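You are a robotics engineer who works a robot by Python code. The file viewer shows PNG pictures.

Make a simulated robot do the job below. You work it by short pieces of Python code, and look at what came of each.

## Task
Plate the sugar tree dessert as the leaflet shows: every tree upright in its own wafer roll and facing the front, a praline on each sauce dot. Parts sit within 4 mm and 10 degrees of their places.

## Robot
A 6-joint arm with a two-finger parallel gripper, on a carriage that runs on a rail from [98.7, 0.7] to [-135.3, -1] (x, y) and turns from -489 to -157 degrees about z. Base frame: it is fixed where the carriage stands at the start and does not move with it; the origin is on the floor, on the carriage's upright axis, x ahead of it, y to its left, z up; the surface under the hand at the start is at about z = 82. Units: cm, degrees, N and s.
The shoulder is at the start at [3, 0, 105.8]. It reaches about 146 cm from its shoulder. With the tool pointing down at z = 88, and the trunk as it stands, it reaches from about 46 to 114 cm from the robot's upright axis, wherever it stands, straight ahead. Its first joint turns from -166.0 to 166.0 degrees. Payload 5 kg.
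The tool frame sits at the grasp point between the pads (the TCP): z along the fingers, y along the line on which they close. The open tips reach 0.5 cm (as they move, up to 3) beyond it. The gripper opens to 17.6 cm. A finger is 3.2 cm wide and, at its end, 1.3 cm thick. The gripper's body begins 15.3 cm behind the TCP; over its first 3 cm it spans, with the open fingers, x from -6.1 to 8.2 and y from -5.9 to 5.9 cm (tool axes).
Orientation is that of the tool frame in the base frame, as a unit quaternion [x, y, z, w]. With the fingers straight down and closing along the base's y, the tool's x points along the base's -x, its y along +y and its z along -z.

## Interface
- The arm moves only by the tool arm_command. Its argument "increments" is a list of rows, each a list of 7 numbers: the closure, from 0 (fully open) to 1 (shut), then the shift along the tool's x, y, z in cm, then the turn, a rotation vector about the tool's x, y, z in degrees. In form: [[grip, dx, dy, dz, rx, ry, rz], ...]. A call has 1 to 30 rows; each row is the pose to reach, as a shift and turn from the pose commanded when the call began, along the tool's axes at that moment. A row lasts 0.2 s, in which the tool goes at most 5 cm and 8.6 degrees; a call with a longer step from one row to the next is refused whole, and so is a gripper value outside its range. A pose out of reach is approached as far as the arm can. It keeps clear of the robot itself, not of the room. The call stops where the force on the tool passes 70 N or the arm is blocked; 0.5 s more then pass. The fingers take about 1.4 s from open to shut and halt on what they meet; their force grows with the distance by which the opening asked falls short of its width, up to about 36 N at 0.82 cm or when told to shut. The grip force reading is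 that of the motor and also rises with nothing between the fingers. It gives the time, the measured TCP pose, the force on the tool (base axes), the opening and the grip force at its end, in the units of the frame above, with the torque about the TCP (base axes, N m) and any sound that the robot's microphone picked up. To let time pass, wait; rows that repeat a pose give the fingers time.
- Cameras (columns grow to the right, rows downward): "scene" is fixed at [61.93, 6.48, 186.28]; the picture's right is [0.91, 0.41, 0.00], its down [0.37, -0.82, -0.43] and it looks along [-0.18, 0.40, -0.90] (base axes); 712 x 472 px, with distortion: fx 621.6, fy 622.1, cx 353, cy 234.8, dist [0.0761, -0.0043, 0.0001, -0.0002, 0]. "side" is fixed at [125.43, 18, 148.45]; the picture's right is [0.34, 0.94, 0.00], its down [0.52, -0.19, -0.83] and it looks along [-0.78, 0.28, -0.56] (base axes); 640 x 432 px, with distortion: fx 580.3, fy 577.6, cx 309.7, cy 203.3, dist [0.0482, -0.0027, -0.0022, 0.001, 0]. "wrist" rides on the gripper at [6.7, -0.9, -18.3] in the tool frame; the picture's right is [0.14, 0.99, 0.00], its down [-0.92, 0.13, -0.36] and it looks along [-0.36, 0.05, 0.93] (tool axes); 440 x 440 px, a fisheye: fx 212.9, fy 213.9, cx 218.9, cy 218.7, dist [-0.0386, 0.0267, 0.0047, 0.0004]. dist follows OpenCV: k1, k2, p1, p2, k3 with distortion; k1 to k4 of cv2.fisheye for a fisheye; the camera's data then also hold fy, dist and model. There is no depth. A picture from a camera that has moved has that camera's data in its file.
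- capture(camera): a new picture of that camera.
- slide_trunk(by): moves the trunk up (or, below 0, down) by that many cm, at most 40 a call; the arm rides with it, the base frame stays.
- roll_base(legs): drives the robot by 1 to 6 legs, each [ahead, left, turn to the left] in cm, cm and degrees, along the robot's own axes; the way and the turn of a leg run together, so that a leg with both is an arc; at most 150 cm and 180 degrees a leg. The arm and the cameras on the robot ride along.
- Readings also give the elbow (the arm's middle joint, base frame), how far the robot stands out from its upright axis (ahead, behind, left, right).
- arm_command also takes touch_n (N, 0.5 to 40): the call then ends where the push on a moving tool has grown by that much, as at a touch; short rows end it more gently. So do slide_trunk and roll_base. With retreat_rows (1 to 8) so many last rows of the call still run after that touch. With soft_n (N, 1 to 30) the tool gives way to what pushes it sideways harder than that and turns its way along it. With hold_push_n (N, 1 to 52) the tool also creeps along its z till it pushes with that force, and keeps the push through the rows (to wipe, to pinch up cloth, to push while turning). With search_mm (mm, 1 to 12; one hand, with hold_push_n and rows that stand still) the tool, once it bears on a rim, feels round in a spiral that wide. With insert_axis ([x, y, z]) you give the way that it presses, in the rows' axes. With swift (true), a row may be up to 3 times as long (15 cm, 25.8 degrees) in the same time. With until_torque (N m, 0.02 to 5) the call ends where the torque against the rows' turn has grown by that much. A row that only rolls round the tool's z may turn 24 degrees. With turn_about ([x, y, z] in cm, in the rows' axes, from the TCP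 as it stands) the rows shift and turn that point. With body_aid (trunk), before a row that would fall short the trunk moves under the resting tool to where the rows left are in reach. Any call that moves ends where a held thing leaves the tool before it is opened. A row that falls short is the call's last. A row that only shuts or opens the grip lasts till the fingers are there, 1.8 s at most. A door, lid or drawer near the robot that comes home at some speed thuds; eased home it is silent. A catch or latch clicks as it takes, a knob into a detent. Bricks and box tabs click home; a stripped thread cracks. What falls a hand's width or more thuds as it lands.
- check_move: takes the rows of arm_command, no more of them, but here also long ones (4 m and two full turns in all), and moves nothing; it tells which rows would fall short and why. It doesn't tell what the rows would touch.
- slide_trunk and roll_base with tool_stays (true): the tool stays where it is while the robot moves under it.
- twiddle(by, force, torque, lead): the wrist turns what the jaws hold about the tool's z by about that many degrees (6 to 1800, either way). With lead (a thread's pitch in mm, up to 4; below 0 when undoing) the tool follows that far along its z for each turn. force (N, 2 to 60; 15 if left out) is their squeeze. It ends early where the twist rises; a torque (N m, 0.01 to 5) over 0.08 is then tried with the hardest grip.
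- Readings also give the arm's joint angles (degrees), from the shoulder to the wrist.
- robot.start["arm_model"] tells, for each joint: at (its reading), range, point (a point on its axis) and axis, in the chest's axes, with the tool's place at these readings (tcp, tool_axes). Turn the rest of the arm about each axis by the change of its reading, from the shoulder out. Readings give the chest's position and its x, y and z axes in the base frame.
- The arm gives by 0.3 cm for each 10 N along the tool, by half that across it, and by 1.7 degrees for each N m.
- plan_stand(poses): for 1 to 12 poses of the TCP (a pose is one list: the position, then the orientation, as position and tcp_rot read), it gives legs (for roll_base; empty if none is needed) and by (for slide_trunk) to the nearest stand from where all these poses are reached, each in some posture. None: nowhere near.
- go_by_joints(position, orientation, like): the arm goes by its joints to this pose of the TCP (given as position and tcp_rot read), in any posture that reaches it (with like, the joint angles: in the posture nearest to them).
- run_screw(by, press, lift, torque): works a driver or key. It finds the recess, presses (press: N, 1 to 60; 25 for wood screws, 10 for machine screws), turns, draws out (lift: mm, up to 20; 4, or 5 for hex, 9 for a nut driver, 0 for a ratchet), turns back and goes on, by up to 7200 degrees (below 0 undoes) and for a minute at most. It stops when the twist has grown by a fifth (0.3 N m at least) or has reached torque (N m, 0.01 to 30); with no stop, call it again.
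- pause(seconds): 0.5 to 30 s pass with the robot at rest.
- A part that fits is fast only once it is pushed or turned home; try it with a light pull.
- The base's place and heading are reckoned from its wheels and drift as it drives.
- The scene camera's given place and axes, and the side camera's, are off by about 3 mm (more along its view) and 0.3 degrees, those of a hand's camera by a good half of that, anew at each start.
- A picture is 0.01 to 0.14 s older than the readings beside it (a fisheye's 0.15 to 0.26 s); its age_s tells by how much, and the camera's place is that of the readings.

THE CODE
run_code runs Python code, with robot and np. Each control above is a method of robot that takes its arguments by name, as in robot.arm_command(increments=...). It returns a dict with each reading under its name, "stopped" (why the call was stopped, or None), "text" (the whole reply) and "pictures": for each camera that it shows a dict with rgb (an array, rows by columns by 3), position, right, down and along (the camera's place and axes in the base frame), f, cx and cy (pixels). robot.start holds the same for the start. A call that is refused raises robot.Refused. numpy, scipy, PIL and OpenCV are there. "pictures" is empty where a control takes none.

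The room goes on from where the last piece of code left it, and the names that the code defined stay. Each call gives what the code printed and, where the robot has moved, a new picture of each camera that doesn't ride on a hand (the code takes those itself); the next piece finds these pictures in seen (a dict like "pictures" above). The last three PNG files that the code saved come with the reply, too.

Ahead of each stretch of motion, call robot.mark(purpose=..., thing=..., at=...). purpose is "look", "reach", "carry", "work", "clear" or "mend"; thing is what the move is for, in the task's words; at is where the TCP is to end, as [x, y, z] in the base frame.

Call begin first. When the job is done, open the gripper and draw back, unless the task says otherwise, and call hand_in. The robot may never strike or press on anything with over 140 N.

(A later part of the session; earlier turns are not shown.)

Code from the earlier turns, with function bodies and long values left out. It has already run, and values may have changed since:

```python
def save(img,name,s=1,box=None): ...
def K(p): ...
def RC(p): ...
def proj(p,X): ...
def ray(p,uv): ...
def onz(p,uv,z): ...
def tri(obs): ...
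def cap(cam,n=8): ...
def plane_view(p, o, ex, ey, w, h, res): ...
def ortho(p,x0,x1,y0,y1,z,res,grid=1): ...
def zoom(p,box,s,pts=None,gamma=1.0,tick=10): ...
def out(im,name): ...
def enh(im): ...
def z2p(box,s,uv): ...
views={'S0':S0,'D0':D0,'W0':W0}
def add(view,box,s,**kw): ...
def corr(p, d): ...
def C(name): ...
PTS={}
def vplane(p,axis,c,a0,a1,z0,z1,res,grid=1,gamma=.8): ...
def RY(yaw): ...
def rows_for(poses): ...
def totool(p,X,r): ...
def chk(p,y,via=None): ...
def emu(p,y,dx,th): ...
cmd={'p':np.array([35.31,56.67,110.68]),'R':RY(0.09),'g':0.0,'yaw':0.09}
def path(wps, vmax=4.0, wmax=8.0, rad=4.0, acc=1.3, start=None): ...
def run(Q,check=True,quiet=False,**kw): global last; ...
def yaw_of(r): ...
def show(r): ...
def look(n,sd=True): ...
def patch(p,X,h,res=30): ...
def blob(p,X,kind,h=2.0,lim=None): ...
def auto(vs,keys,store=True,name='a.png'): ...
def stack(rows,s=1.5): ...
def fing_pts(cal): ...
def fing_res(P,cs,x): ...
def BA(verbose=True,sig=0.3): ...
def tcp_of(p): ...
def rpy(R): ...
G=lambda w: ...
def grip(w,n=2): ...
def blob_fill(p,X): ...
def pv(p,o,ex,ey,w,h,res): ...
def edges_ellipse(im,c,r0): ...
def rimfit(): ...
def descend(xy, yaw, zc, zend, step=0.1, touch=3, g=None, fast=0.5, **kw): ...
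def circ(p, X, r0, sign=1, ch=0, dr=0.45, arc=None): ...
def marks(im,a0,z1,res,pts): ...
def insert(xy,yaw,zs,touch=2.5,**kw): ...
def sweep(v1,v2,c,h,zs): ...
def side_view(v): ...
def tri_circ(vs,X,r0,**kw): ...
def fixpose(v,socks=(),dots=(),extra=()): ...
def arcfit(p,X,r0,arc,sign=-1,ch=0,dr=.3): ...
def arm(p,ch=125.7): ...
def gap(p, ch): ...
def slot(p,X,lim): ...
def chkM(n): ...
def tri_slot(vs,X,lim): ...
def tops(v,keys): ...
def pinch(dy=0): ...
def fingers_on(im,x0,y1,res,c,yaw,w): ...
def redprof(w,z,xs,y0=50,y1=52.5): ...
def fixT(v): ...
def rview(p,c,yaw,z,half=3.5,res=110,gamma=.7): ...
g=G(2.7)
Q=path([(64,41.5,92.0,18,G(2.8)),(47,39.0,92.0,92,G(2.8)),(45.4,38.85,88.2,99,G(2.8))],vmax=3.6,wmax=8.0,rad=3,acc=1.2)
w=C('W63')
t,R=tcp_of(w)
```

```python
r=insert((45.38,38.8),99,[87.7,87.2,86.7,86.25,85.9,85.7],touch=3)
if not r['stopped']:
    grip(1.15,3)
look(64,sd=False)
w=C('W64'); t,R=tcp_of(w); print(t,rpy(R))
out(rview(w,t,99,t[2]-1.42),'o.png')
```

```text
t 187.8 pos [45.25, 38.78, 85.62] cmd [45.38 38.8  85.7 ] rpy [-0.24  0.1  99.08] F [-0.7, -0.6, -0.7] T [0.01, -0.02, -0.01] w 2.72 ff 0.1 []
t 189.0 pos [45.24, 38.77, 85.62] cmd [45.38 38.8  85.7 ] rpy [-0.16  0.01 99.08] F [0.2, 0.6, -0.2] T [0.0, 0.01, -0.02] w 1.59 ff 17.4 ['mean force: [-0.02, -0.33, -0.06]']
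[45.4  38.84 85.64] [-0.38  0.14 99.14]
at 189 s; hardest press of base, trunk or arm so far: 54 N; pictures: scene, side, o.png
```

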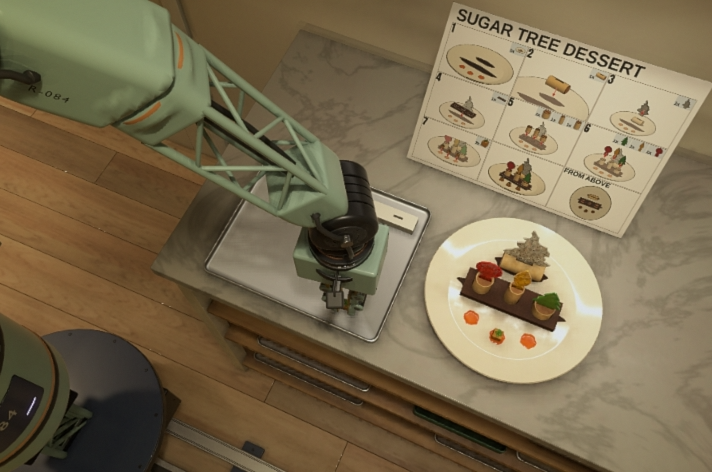

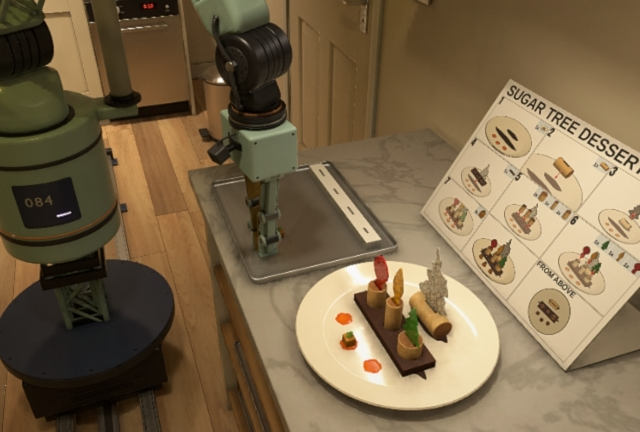

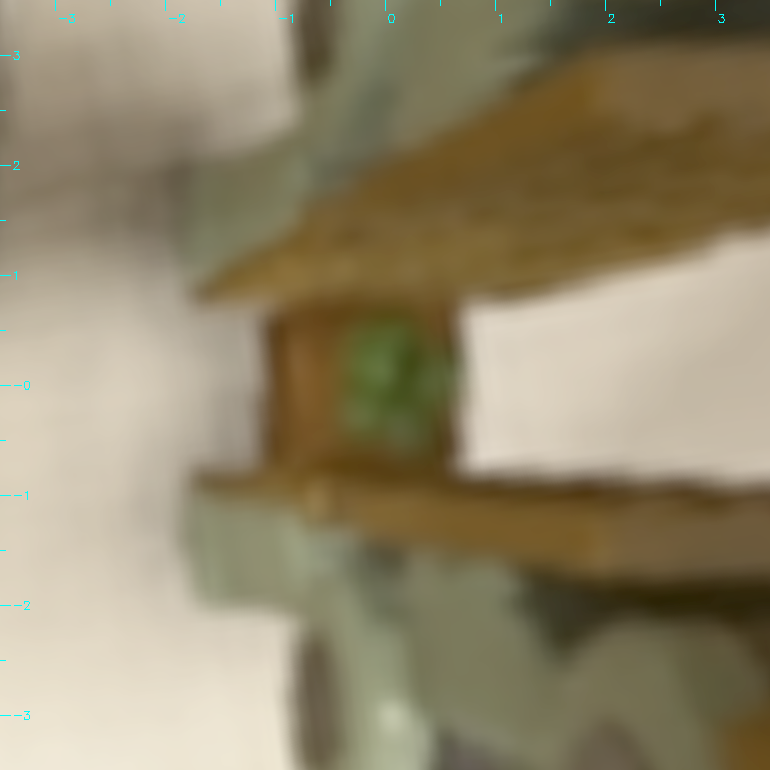

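```python
g=cmd['g']
robot.mark(purpose='carry',thing='praline',at=[76.0,45.7,86.4])
Q=path([(45.38,38.8,90.2,99,g),(61,41.5,92,95,g),(76.05,45.65,90.8,90.45,g),(76.05,45.65,87.6,90.45,g)],vmax=4.0,rad=2.5,acc=0.9)
print(Q[:,:4])
run(Q)
look(65)
w=C('W65'); t,R=tcp_of(w); print(t,rpy(R))
for k in ('dot1',): print(k,blob_fill(w,PTS[k]))
out(np.hstack([rview(w,t,90.45,t[2]-1.42),rview(w,t,90.45,83.58)]),'o.png')
out(ortho(w,62,82,40,52,83.58,60),'w.png')
out(zoom(views['D65'],(335,315,405,385),10,gamma=.8,tick=10),'d.png')
```

```text
[[45.38 38.8  86.5  99.  ]
 [45.39 38.8  88.11 99.  ]
 [46.5  38.99 90.09 98.71]
 [49.59 39.53 90.68 97.92]
 [53.46 40.2  91.13 96.93]
 [57.34 40.87 91.58 95.94]
 [61.21 41.61 91.88 94.91]
 [65.04 42.61 91.68 93.78]
 [68.84 43.66 91.37 92.63]
 [72.05 44.55 91.12 91.66]
 [74.61 45.25 90.83 90.89]
 [76.01 45.64 89.6  90.46]
 [76.05 45.65 88.27 90.45]
 [76.05 45.65 87.6  90.45]]
t 192.3 pos [76.02, 45.84, 87.81] cmd [76.05 45.65 87.6 ] rpy [-0.08 -0.24 90.65] F [1.1, 0.3, 0.0] T [-0.02, -0.02, -0.03] w 1.59 ff 17.1 []
[76.1  45.81 87.65] [-0.34 -0.22 90.69]
dot1 (array([66.26, 45.64, 83.58]), np.float64(4.907777777777778))
at 192 s; hardest press of base, trunk or arm so far: 54 N; pictures: scene, side, o.png, w.png, d.png
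```

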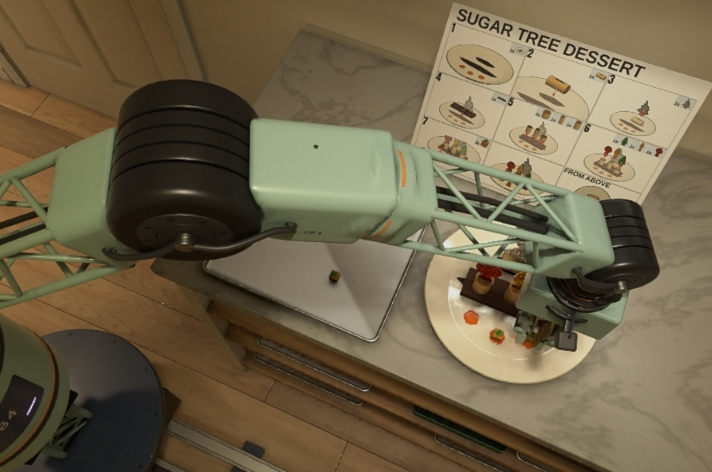

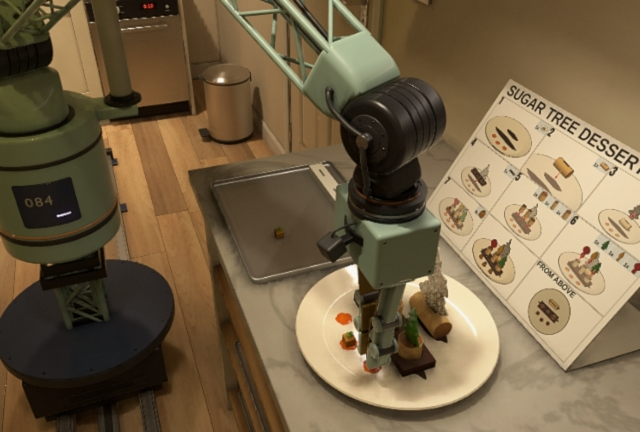

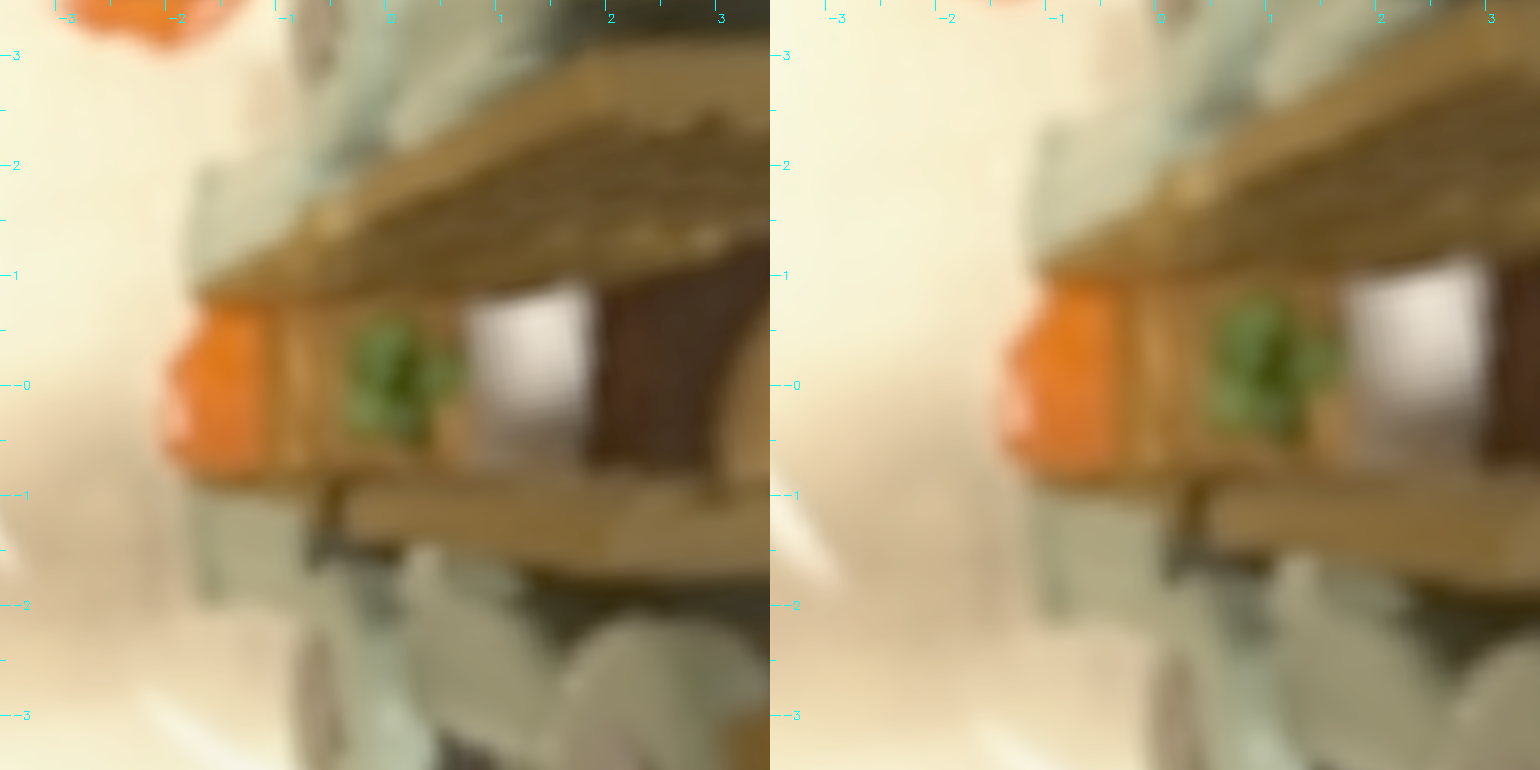

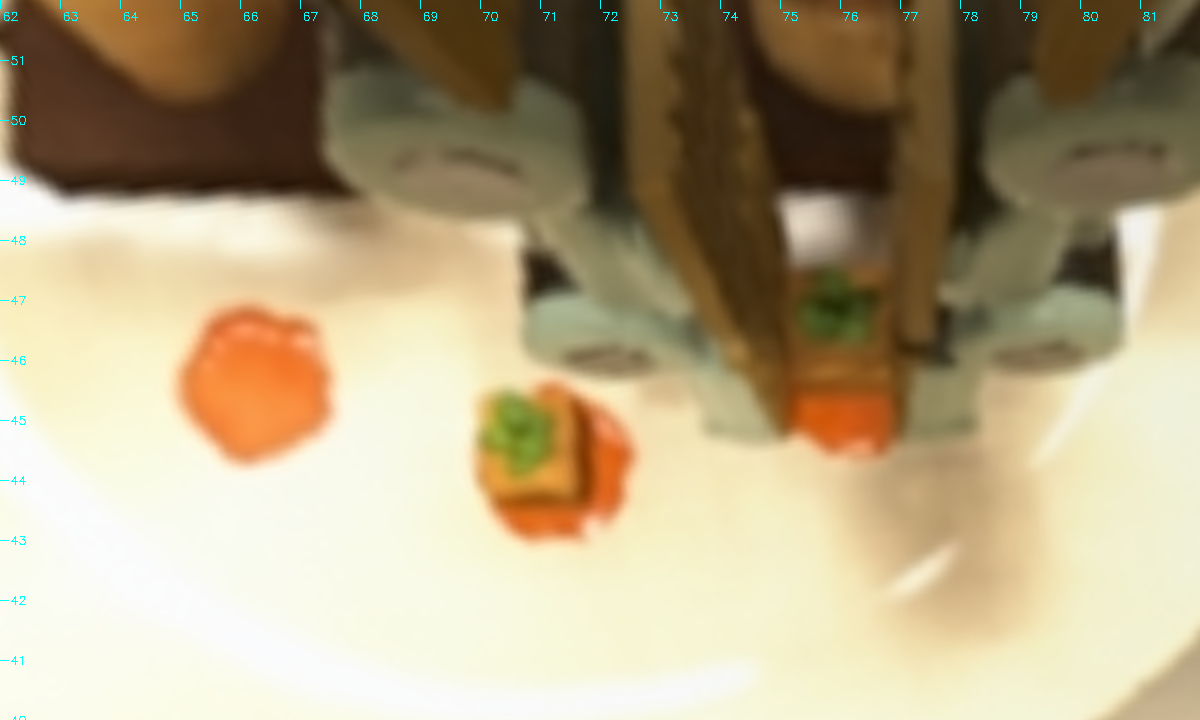

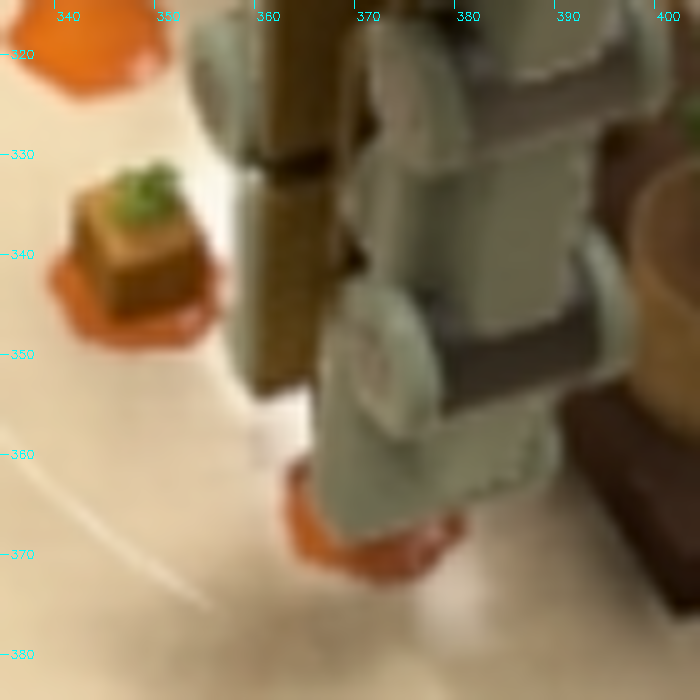

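```python
r=insert((76.1,45.66),90.45,[87.2,86.85,86.6,86.45,86.35,86.27,86.2,86.13,86.07],touch=2.5)
look(66)
w=C('W66'); t,R=tcp_of(w); print(t,rpy(R))
for k in ('dot1',): print(k,blob_fill(w,PTS[k]))
out(np.hstack([rview(w,t,90.45,t[2]-1.42),rview(w,t,90.45,83.58)]),'o.png')
out(ortho(w,62,82,40,52,83.58,60),'w.png')
```

```text
STOPPED stopped in row 9: the force on the tool changed by as much as was asked; the commanded pose now lies on the row's line, as far along as the tool got
t 194.6 pos [76.07, 45.75, 86.46] cmd [76.07 45.75 86.46] rpy [-0.08 -0.24 90.65] F [0.0, -0.1, 0.6] T [0.0, -0.02, -0.01] w 1.59 ff 17.1 []
[76.06 45.84 86.34] [-0.18 -0.21 90.67]
dot1 (array([66.12, 45.71, 83.58]), np.float64(5.026666666666666))
at 195 s; hardest press of base, trunk or arm so far: 54 N; pictures: scene, side, o.png, w.png
```

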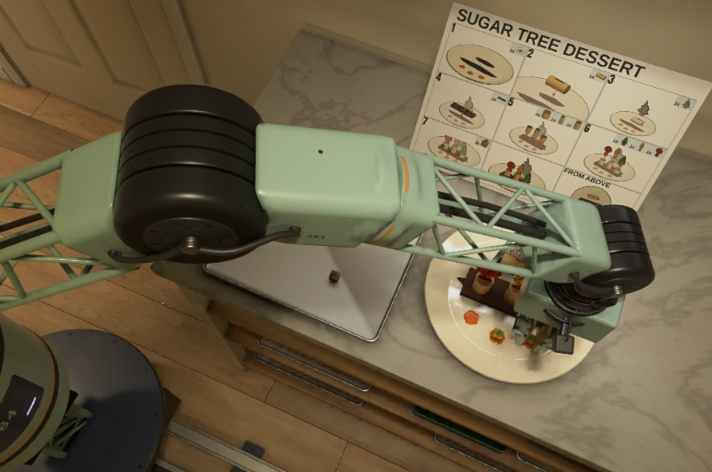

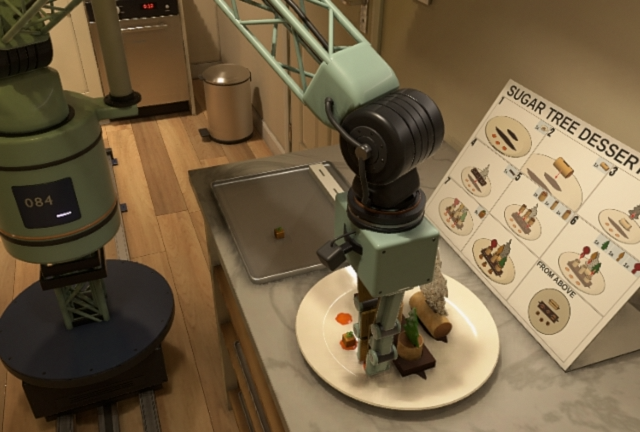

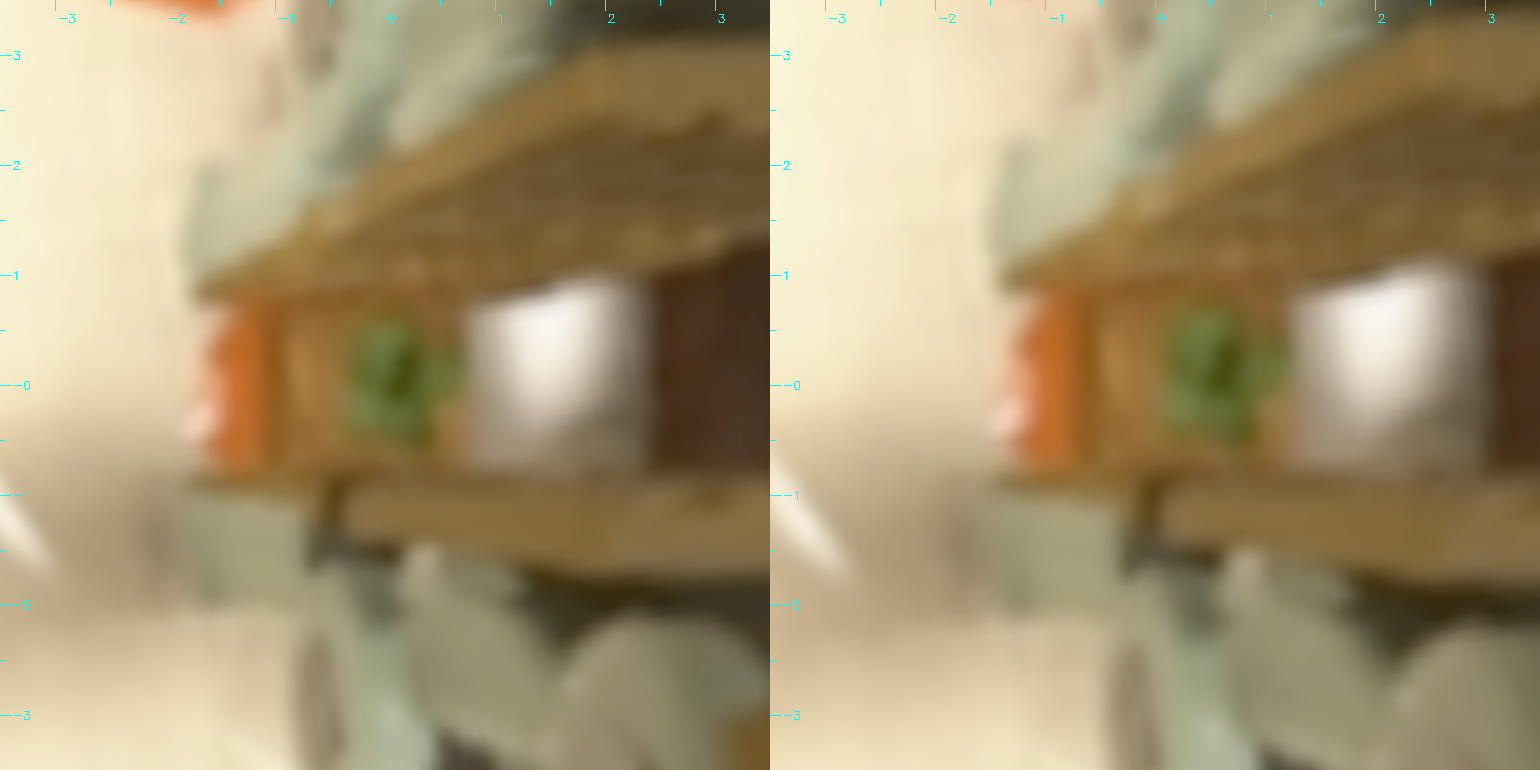

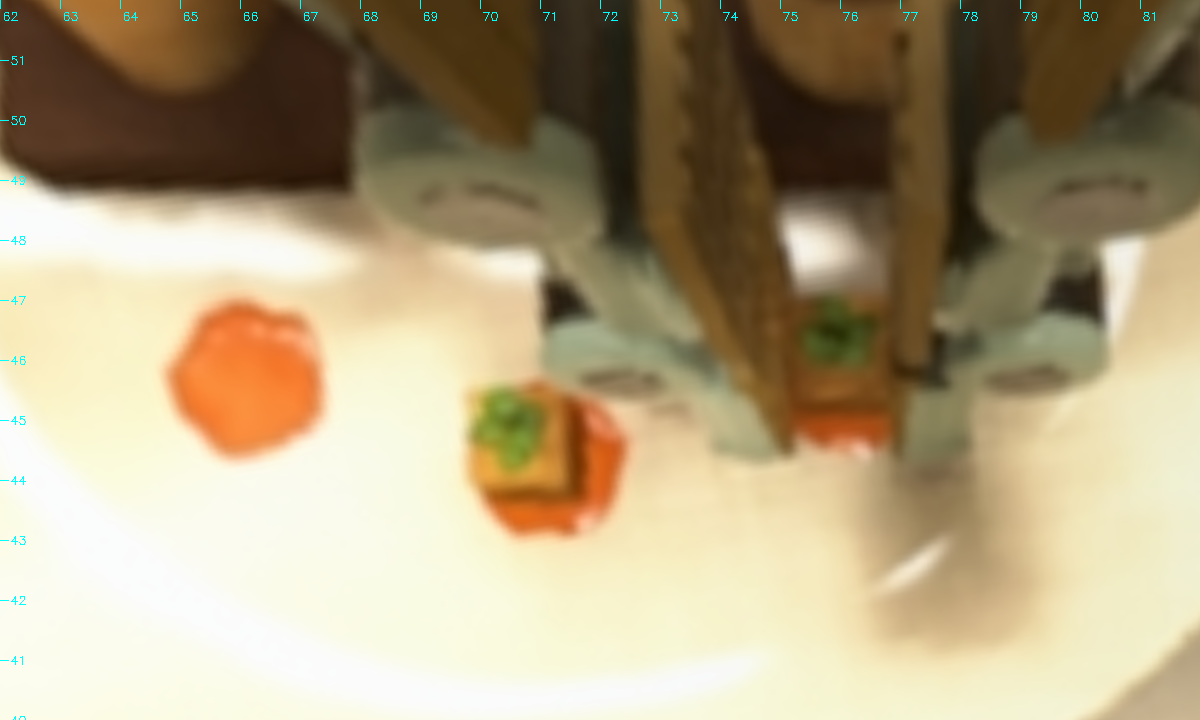

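```python
robot.mark(purpose='clear',thing='praline',at=[76.1,45.6,89.5])
g=G(2.7); z0=cmd['p'][2]
Q=np.array([[76.1,45.66,z0,90.45,g],[76.1,45.66,z0+.5,90.45,g],[76.1,45.64,z0+1.7,90.45,g],[75.95,45.55,z0+3.3,90.45,g]])
run(Q)
robot.mark(purpose='reach',thing='praline',at=[41.4,42.85,85.7])
Q=path([(70,43.8,92.0,91,G(2.7)),(43.5,42.85,92.0,94,G(2.7)),(41.42,42.8,88.3,94,G(2.7))],vmax=4.2,wmax=8.0,rad=3,acc=1.2)
print(Q[:,:4])
run(Q)
look(67)
w=C('W67'); t,R=tcp_of(w); print(t,rpy(R))
out(np.hstack([rview(w,t,94,84.25),ortho(C('S67'),72.5,79.5,42.1,49.1,85.05,110)]),'o.png')
```

```text
t 196.0 pos [75.79, 45.56, 89.66] cmd [75.95 45.55 89.76] rpy [-0.25 -0.4  90.65] F [-0.3, 0.6, 0.2] T [0.01, -0.02, 0.01] w 2.71 ff 0.0 []
[[75.07 45.29 90.09 90.53]
 [73.3  44.77 90.76 90.69]
 [70.59 44.09 91.61 90.95]
 [66.84 43.69 92.   91.36]
 [63.04 43.55 92.   91.79]
 [59.24 43.41 92.   92.22]
 [55.45 43.28 92.   92.65]
 [51.65 43.14 92.   93.08]
 [47.85 43.01 92.   93.51]
 [44.61 42.89 91.77 93.86]
 [42.63 42.83 90.42 94.  ]
 [41.82 42.81 89.01 94.  ]
 [41.42 42.8  88.3  94.  ]]
t 199.0 pos [41.42, 42.72, 88.13] cmd [41.42 42.8  88.3 ] rpy [-0.16  0.01 94.3 ] F [0.9, -0.5, -0.2] T [0.05, 0.05, 0.0] w 2.71 ff 0.1 []
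[41.5  42.73 88.13] [-0.35 -0.05 94.22]
at 199 s; hardest press of base, trunk or arm so far: 54 N; pictures: scene, side, o.png
```

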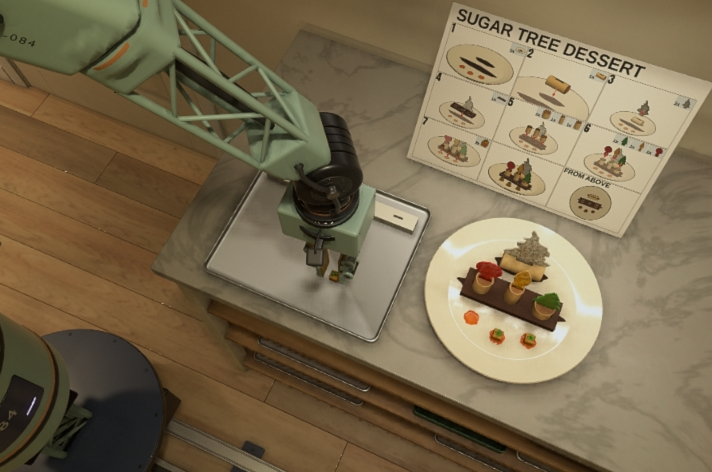

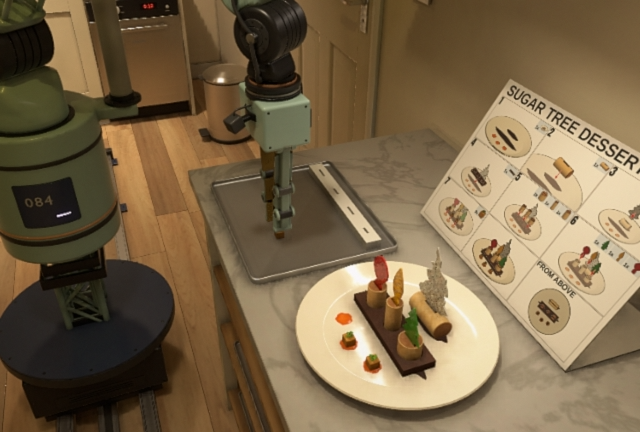

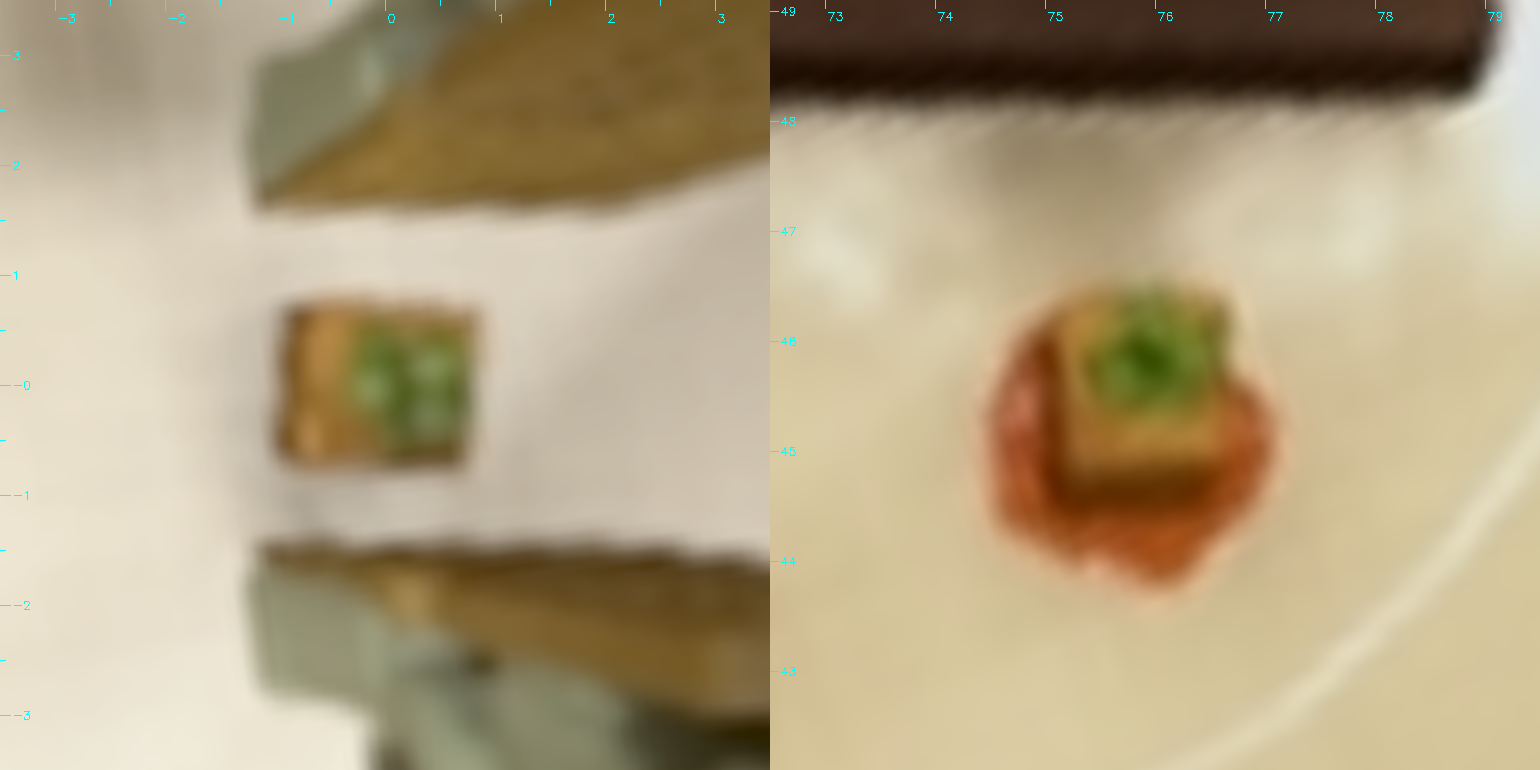

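```python
r=insert((41.42,42.8),92.5,[87.8,87.3,86.8,86.35,86.05,85.85],touch=3)
assert not r['stopped']
r=grip(1.15,3)
assert 1.45<r['width']<1.75 and r['finger_force']>8
zg=r['position'][2]
look(68,sd=False)
w=C('W68'); t,R=tcp_of(w); print(t,rpy(R))
a=rview(w,t,92.5,t[2]-1.42)
g=cmd['g']
robot.mark(purpose='carry',thing='praline',at=[66.0,45.55,86.4])
Q=path([(41.42,42.8,90.3,92.5,g),(54,44.0,91.8,91.5,g),(66.05,45.48,90.8,90.3,g),(66.05,45.48,87.75,90.3,g)],vmax=4.0,rad=2.5,acc=0.9)
run(Q)
look(69)
w=C('W69'); t,R=tcp_of(w); print(t,rpy(R))
out(np.hstack([a,rview(w,t,90.45,t[2]-1.42)]),'o.png')
out(ortho(w,60,80,40,52,83.58,60),'w.png')
```

```text
t 200.6 pos [41.44, 42.77, 85.66] cmd [41.42 42.8  85.85] rpy [-0.16  0.   92.51] F [0.0, -0.4, -0.5] T [0.03, -0.02, -0.03] w 2.71 ff 0.0 []
t 201.8 pos [41.44, 42.77, 85.63] cmd [41.42 42.8  85.85] rpy [-0.16  0.   92.51] F [0.2, -0.8, 0.4] T [0.02, -0.01, 0.02] w 1.59 ff 14.3 ['mean force: [0.19, -0.01, 0.01]']
[41.64 42.9  85.62] [-0.34 -0.04 92.48]
t 204.9 pos [65.91, 45.39, 87.66] cmd [66.05 45.48 87.75] rpy [-0.08 -0.24 90.32] F [0.3, 0.4, -0.6] T [0.0, 0.03, -0.03] w 1.59 ff 14.1 []
[65.92 45.54 87.68] [-0.15 -0.22 90.21]
at 205 s; hardest press of base, trunk or arm so far: 54 N; pictures: scene, side, o.png, w.png
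```

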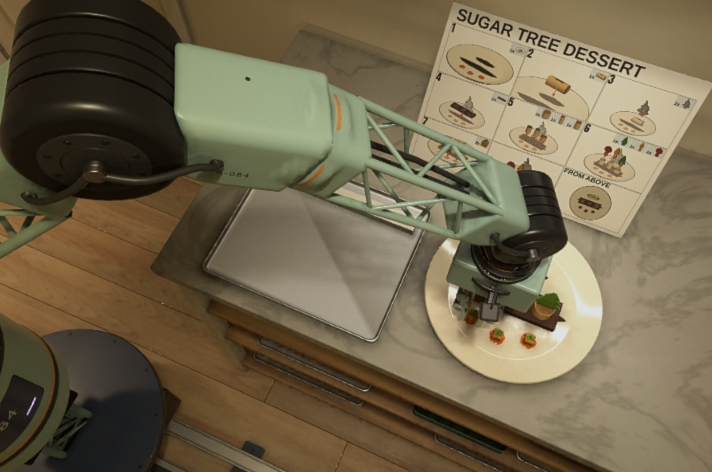

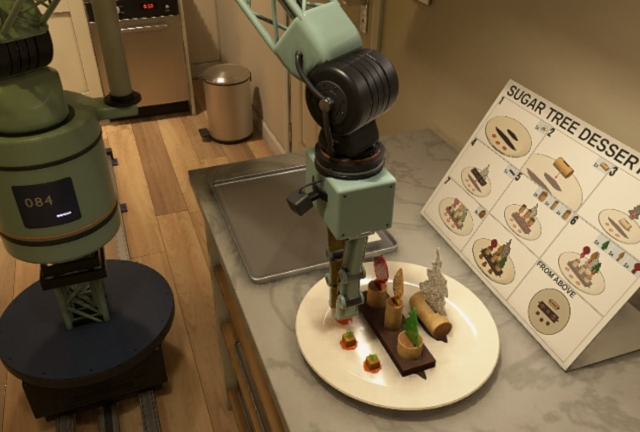

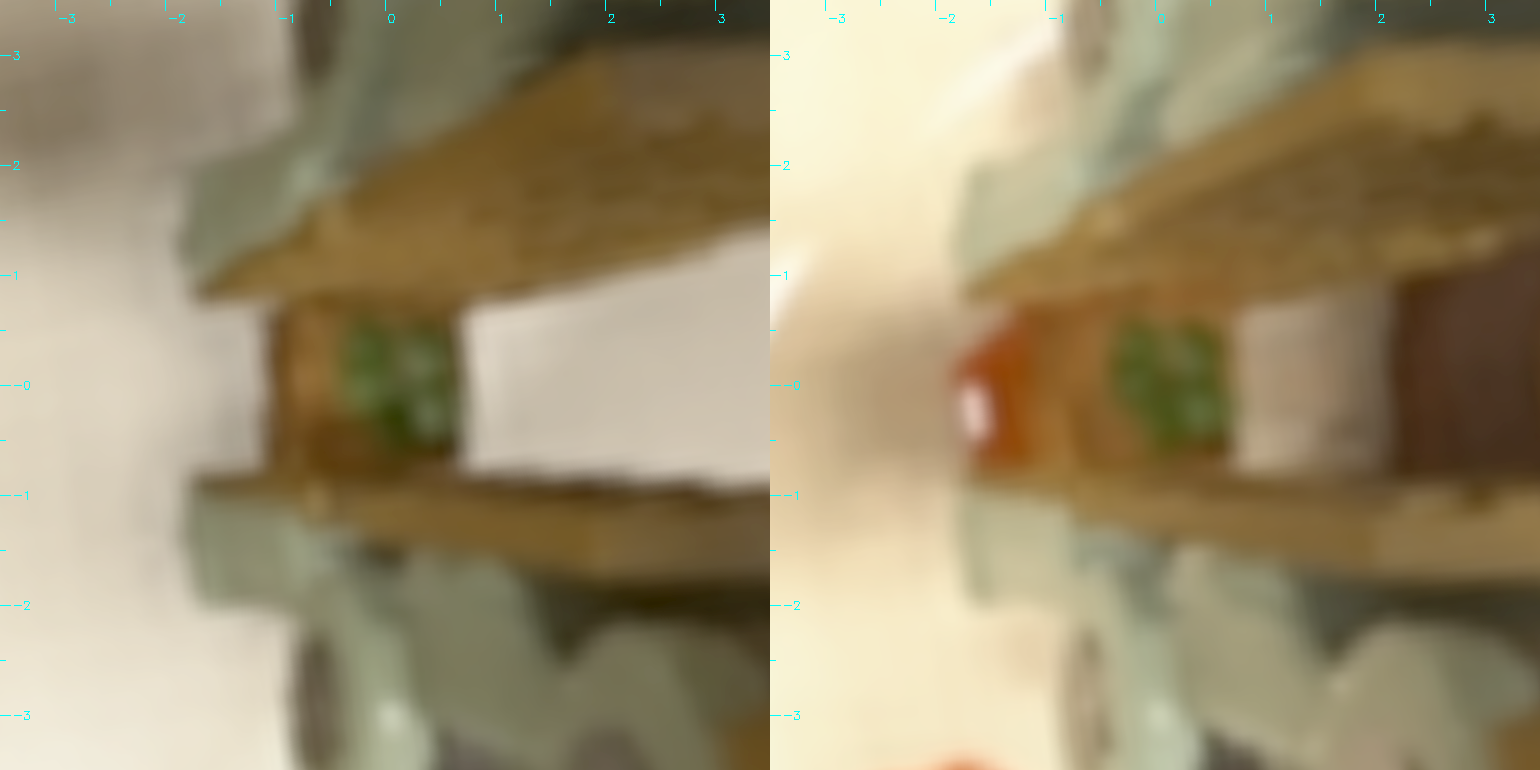

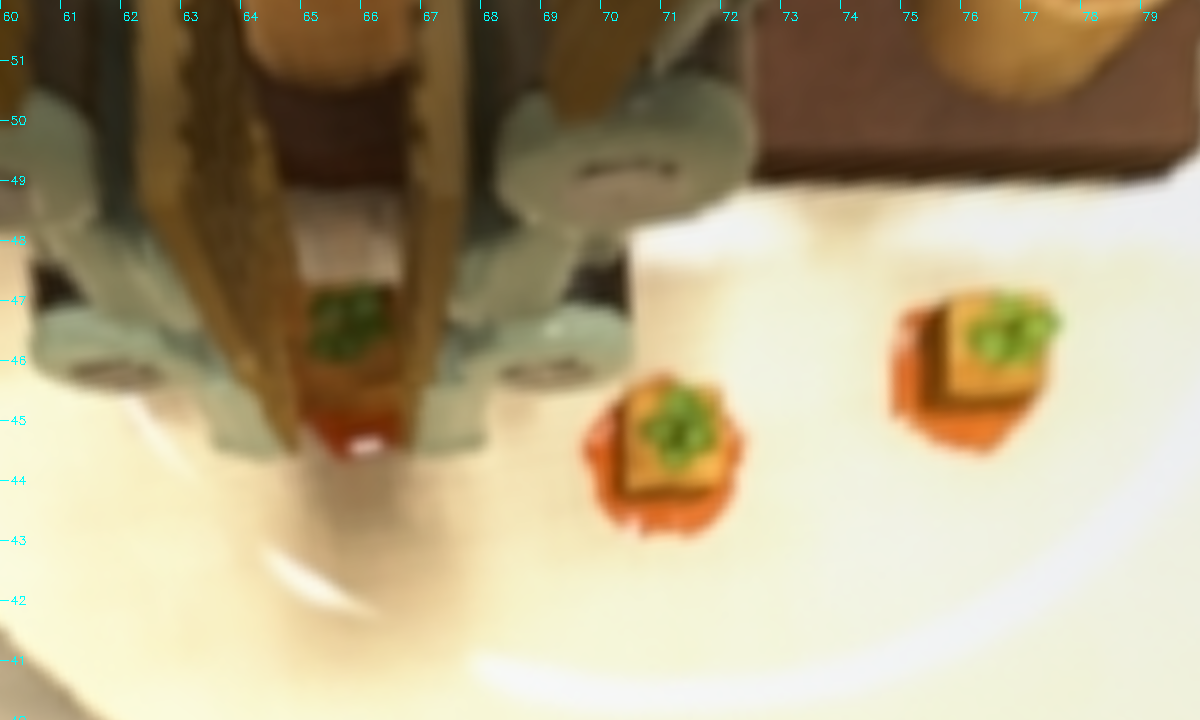

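```python
r=insert((66.18,45.66),90.45,[87.35,87.0,86.75,86.6,86.5,86.42,86.35,86.28,86.22],touch=2.5)
look(70)
w=C('W70'); t,R=tcp_of(w); print(t,rpy(R))
out(np.hstack([rview(w,t,90.45,t[2]-1.42),rview(w,t,90.45,83.58)]),'o.png')
out(ortho(w,60,80,40,52,83.58,60),'w.png')
```

```text
STOPPED stopped in row 9: the force on the tool changed by as much as was asked; the commanded pose now lies on the row's line, as far along as the tool got
t 207.2 pos [66.19, 45.58, 86.48] cmd [66.19 45.58 86.48] rpy [-0.08 -0.24 90.32] F [0.8, -0.4, 0.6] T [-0.03, 0.0, -0.02] w 1.59 ff 14.4 []
[66.31 45.76 86.35] [-0.08 -0.15 90.31]
at 207 s; hardest press of base, trunk or arm so far: 54 N; pictures: scene, side, o.png, w.png
```

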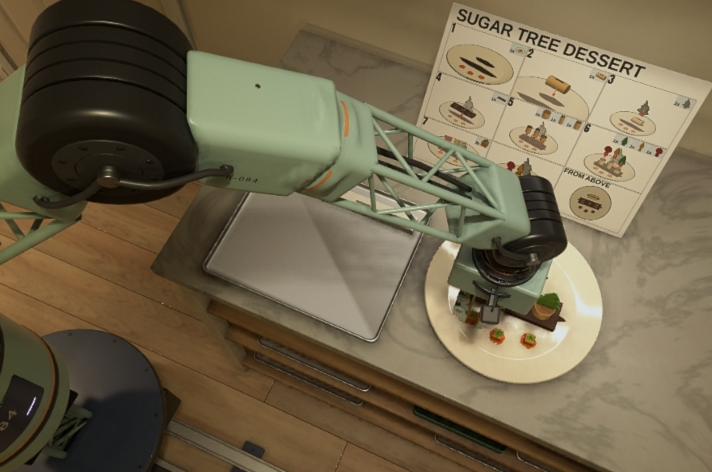

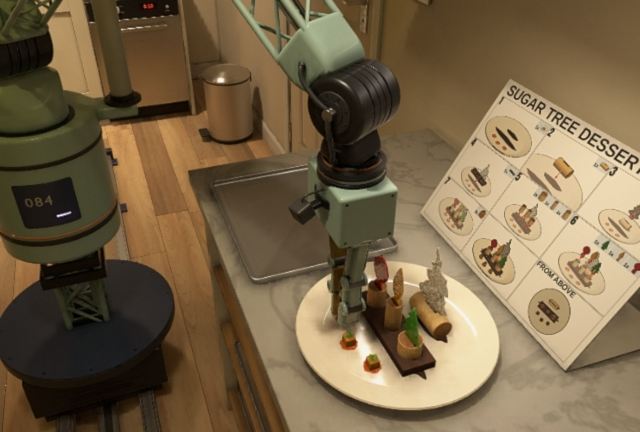

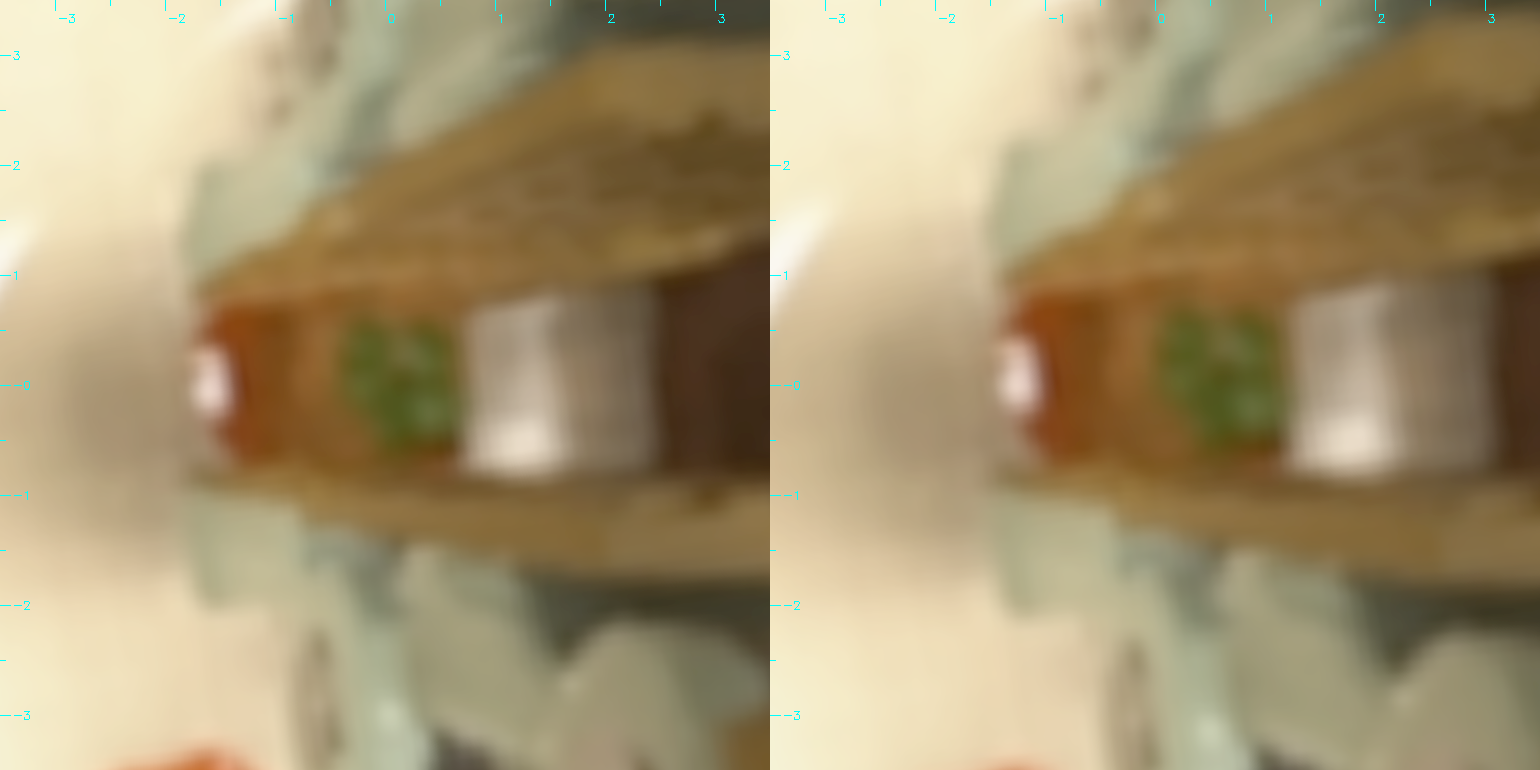

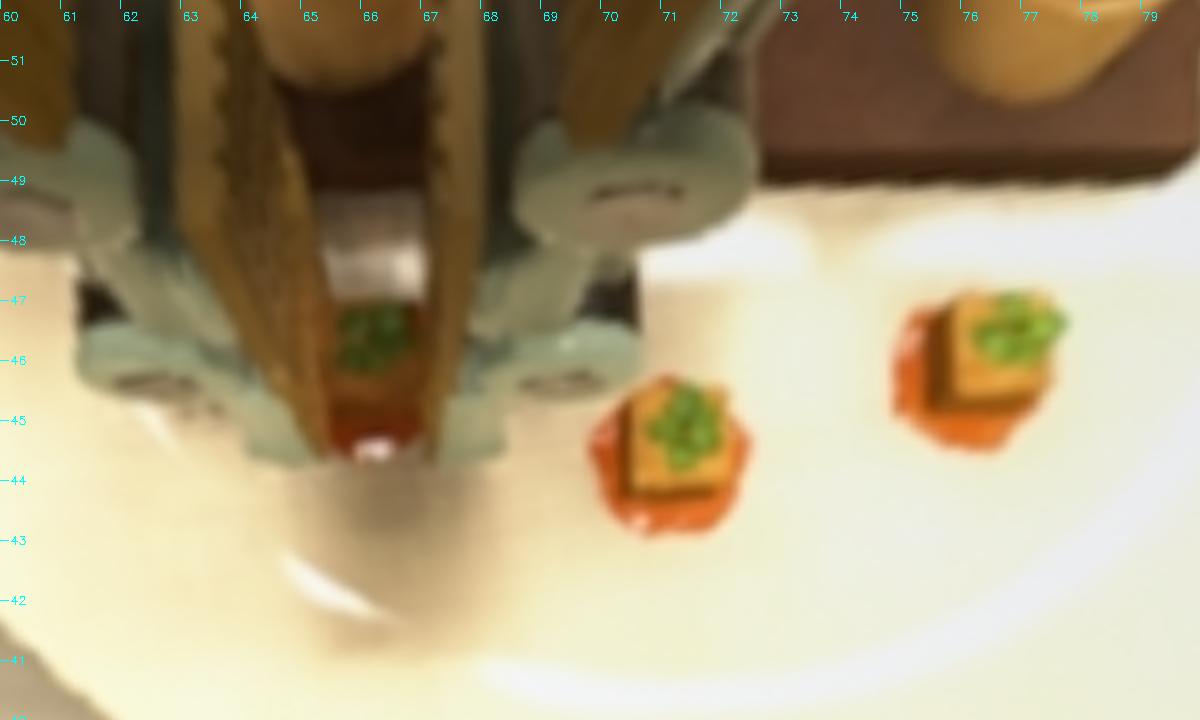

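```python
robot.mark(purpose='clear',thing='praline',at=[48,39,102])
g=G(2.7); z0=cmd['p'][2]
Q0=np.array([[66.18,45.66,z0,90.45,g]])
Q1=path([(66.18,45.6,91.0,90.45,g),(60,41.5,97,90.45,G(7)),(48,39,102,90.45,G(16))],vmax=3.6,rad=2.5,acc=0.7,start=Q0[0])
Q=np.vstack([Q0,Q1]); print(Q)
run(Q)
look(71)
s=C('S71'); d=C('D71')
out(np.hstack([ortho(s,62,80,40,50,85.05,50),ortho(d,62,80,40,50,85.05,50)]),'o.png')
a=vplane(s,'y',51.25,61,81,83,101,45); b=vplane(d,'y',51.25,61,81,83,101,45)
out(np.hstack([a,b]),'sd.png')
out(np.hstack([zoom(views['S71'],(415,205,615,395),4,gamma=.85,tick=0),zoom(views['D71'],(290,230,505,420),4,gamma=.85,tick=0)]),'full.png')
```

```text
[[ 66.18  45.66  86.48  90.45   0.85]
 [ 66.18  45.65  87.09  90.45   0.85]
 [ 66.18  45.64  88.32  90.45   0.85]
 [ 66.01  45.5   90.13  90.45   0.84]
 [ 64.93  44.77  92.18  90.45   0.8 ]
 [ 62.96  43.46  94.13  90.45   0.72]
 [ 60.63  42.    96.29  90.45   0.63]
 [ 57.72  41.03  97.95  90.45   0.51]
 [ 54.94  40.45  99.11  90.45   0.39]
 [ 52.63  39.96 100.07  90.45   0.29]
 [ 50.78  39.58 100.84  90.45   0.21]
 [ 49.39  39.29 101.42  90.45   0.15]
 [ 48.46  39.1  101.81  90.45   0.11]
 [ 48.    39.   102.    90.45   0.09]]
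t 211.1 pos [47.98, 39.02, 101.89] cmd [ 48.  39. 102.] rpy [-0.24 -0.08 90.57] F [-0.6, -0.1, -1.1] T [-0.04, 0.02, 0.01] w 15.99 ff 0.0 []
at 211 s; hardest press of base, trunk or arm so far: 54 N; pictures: scene, side, o.png, sd.png, full.png
```

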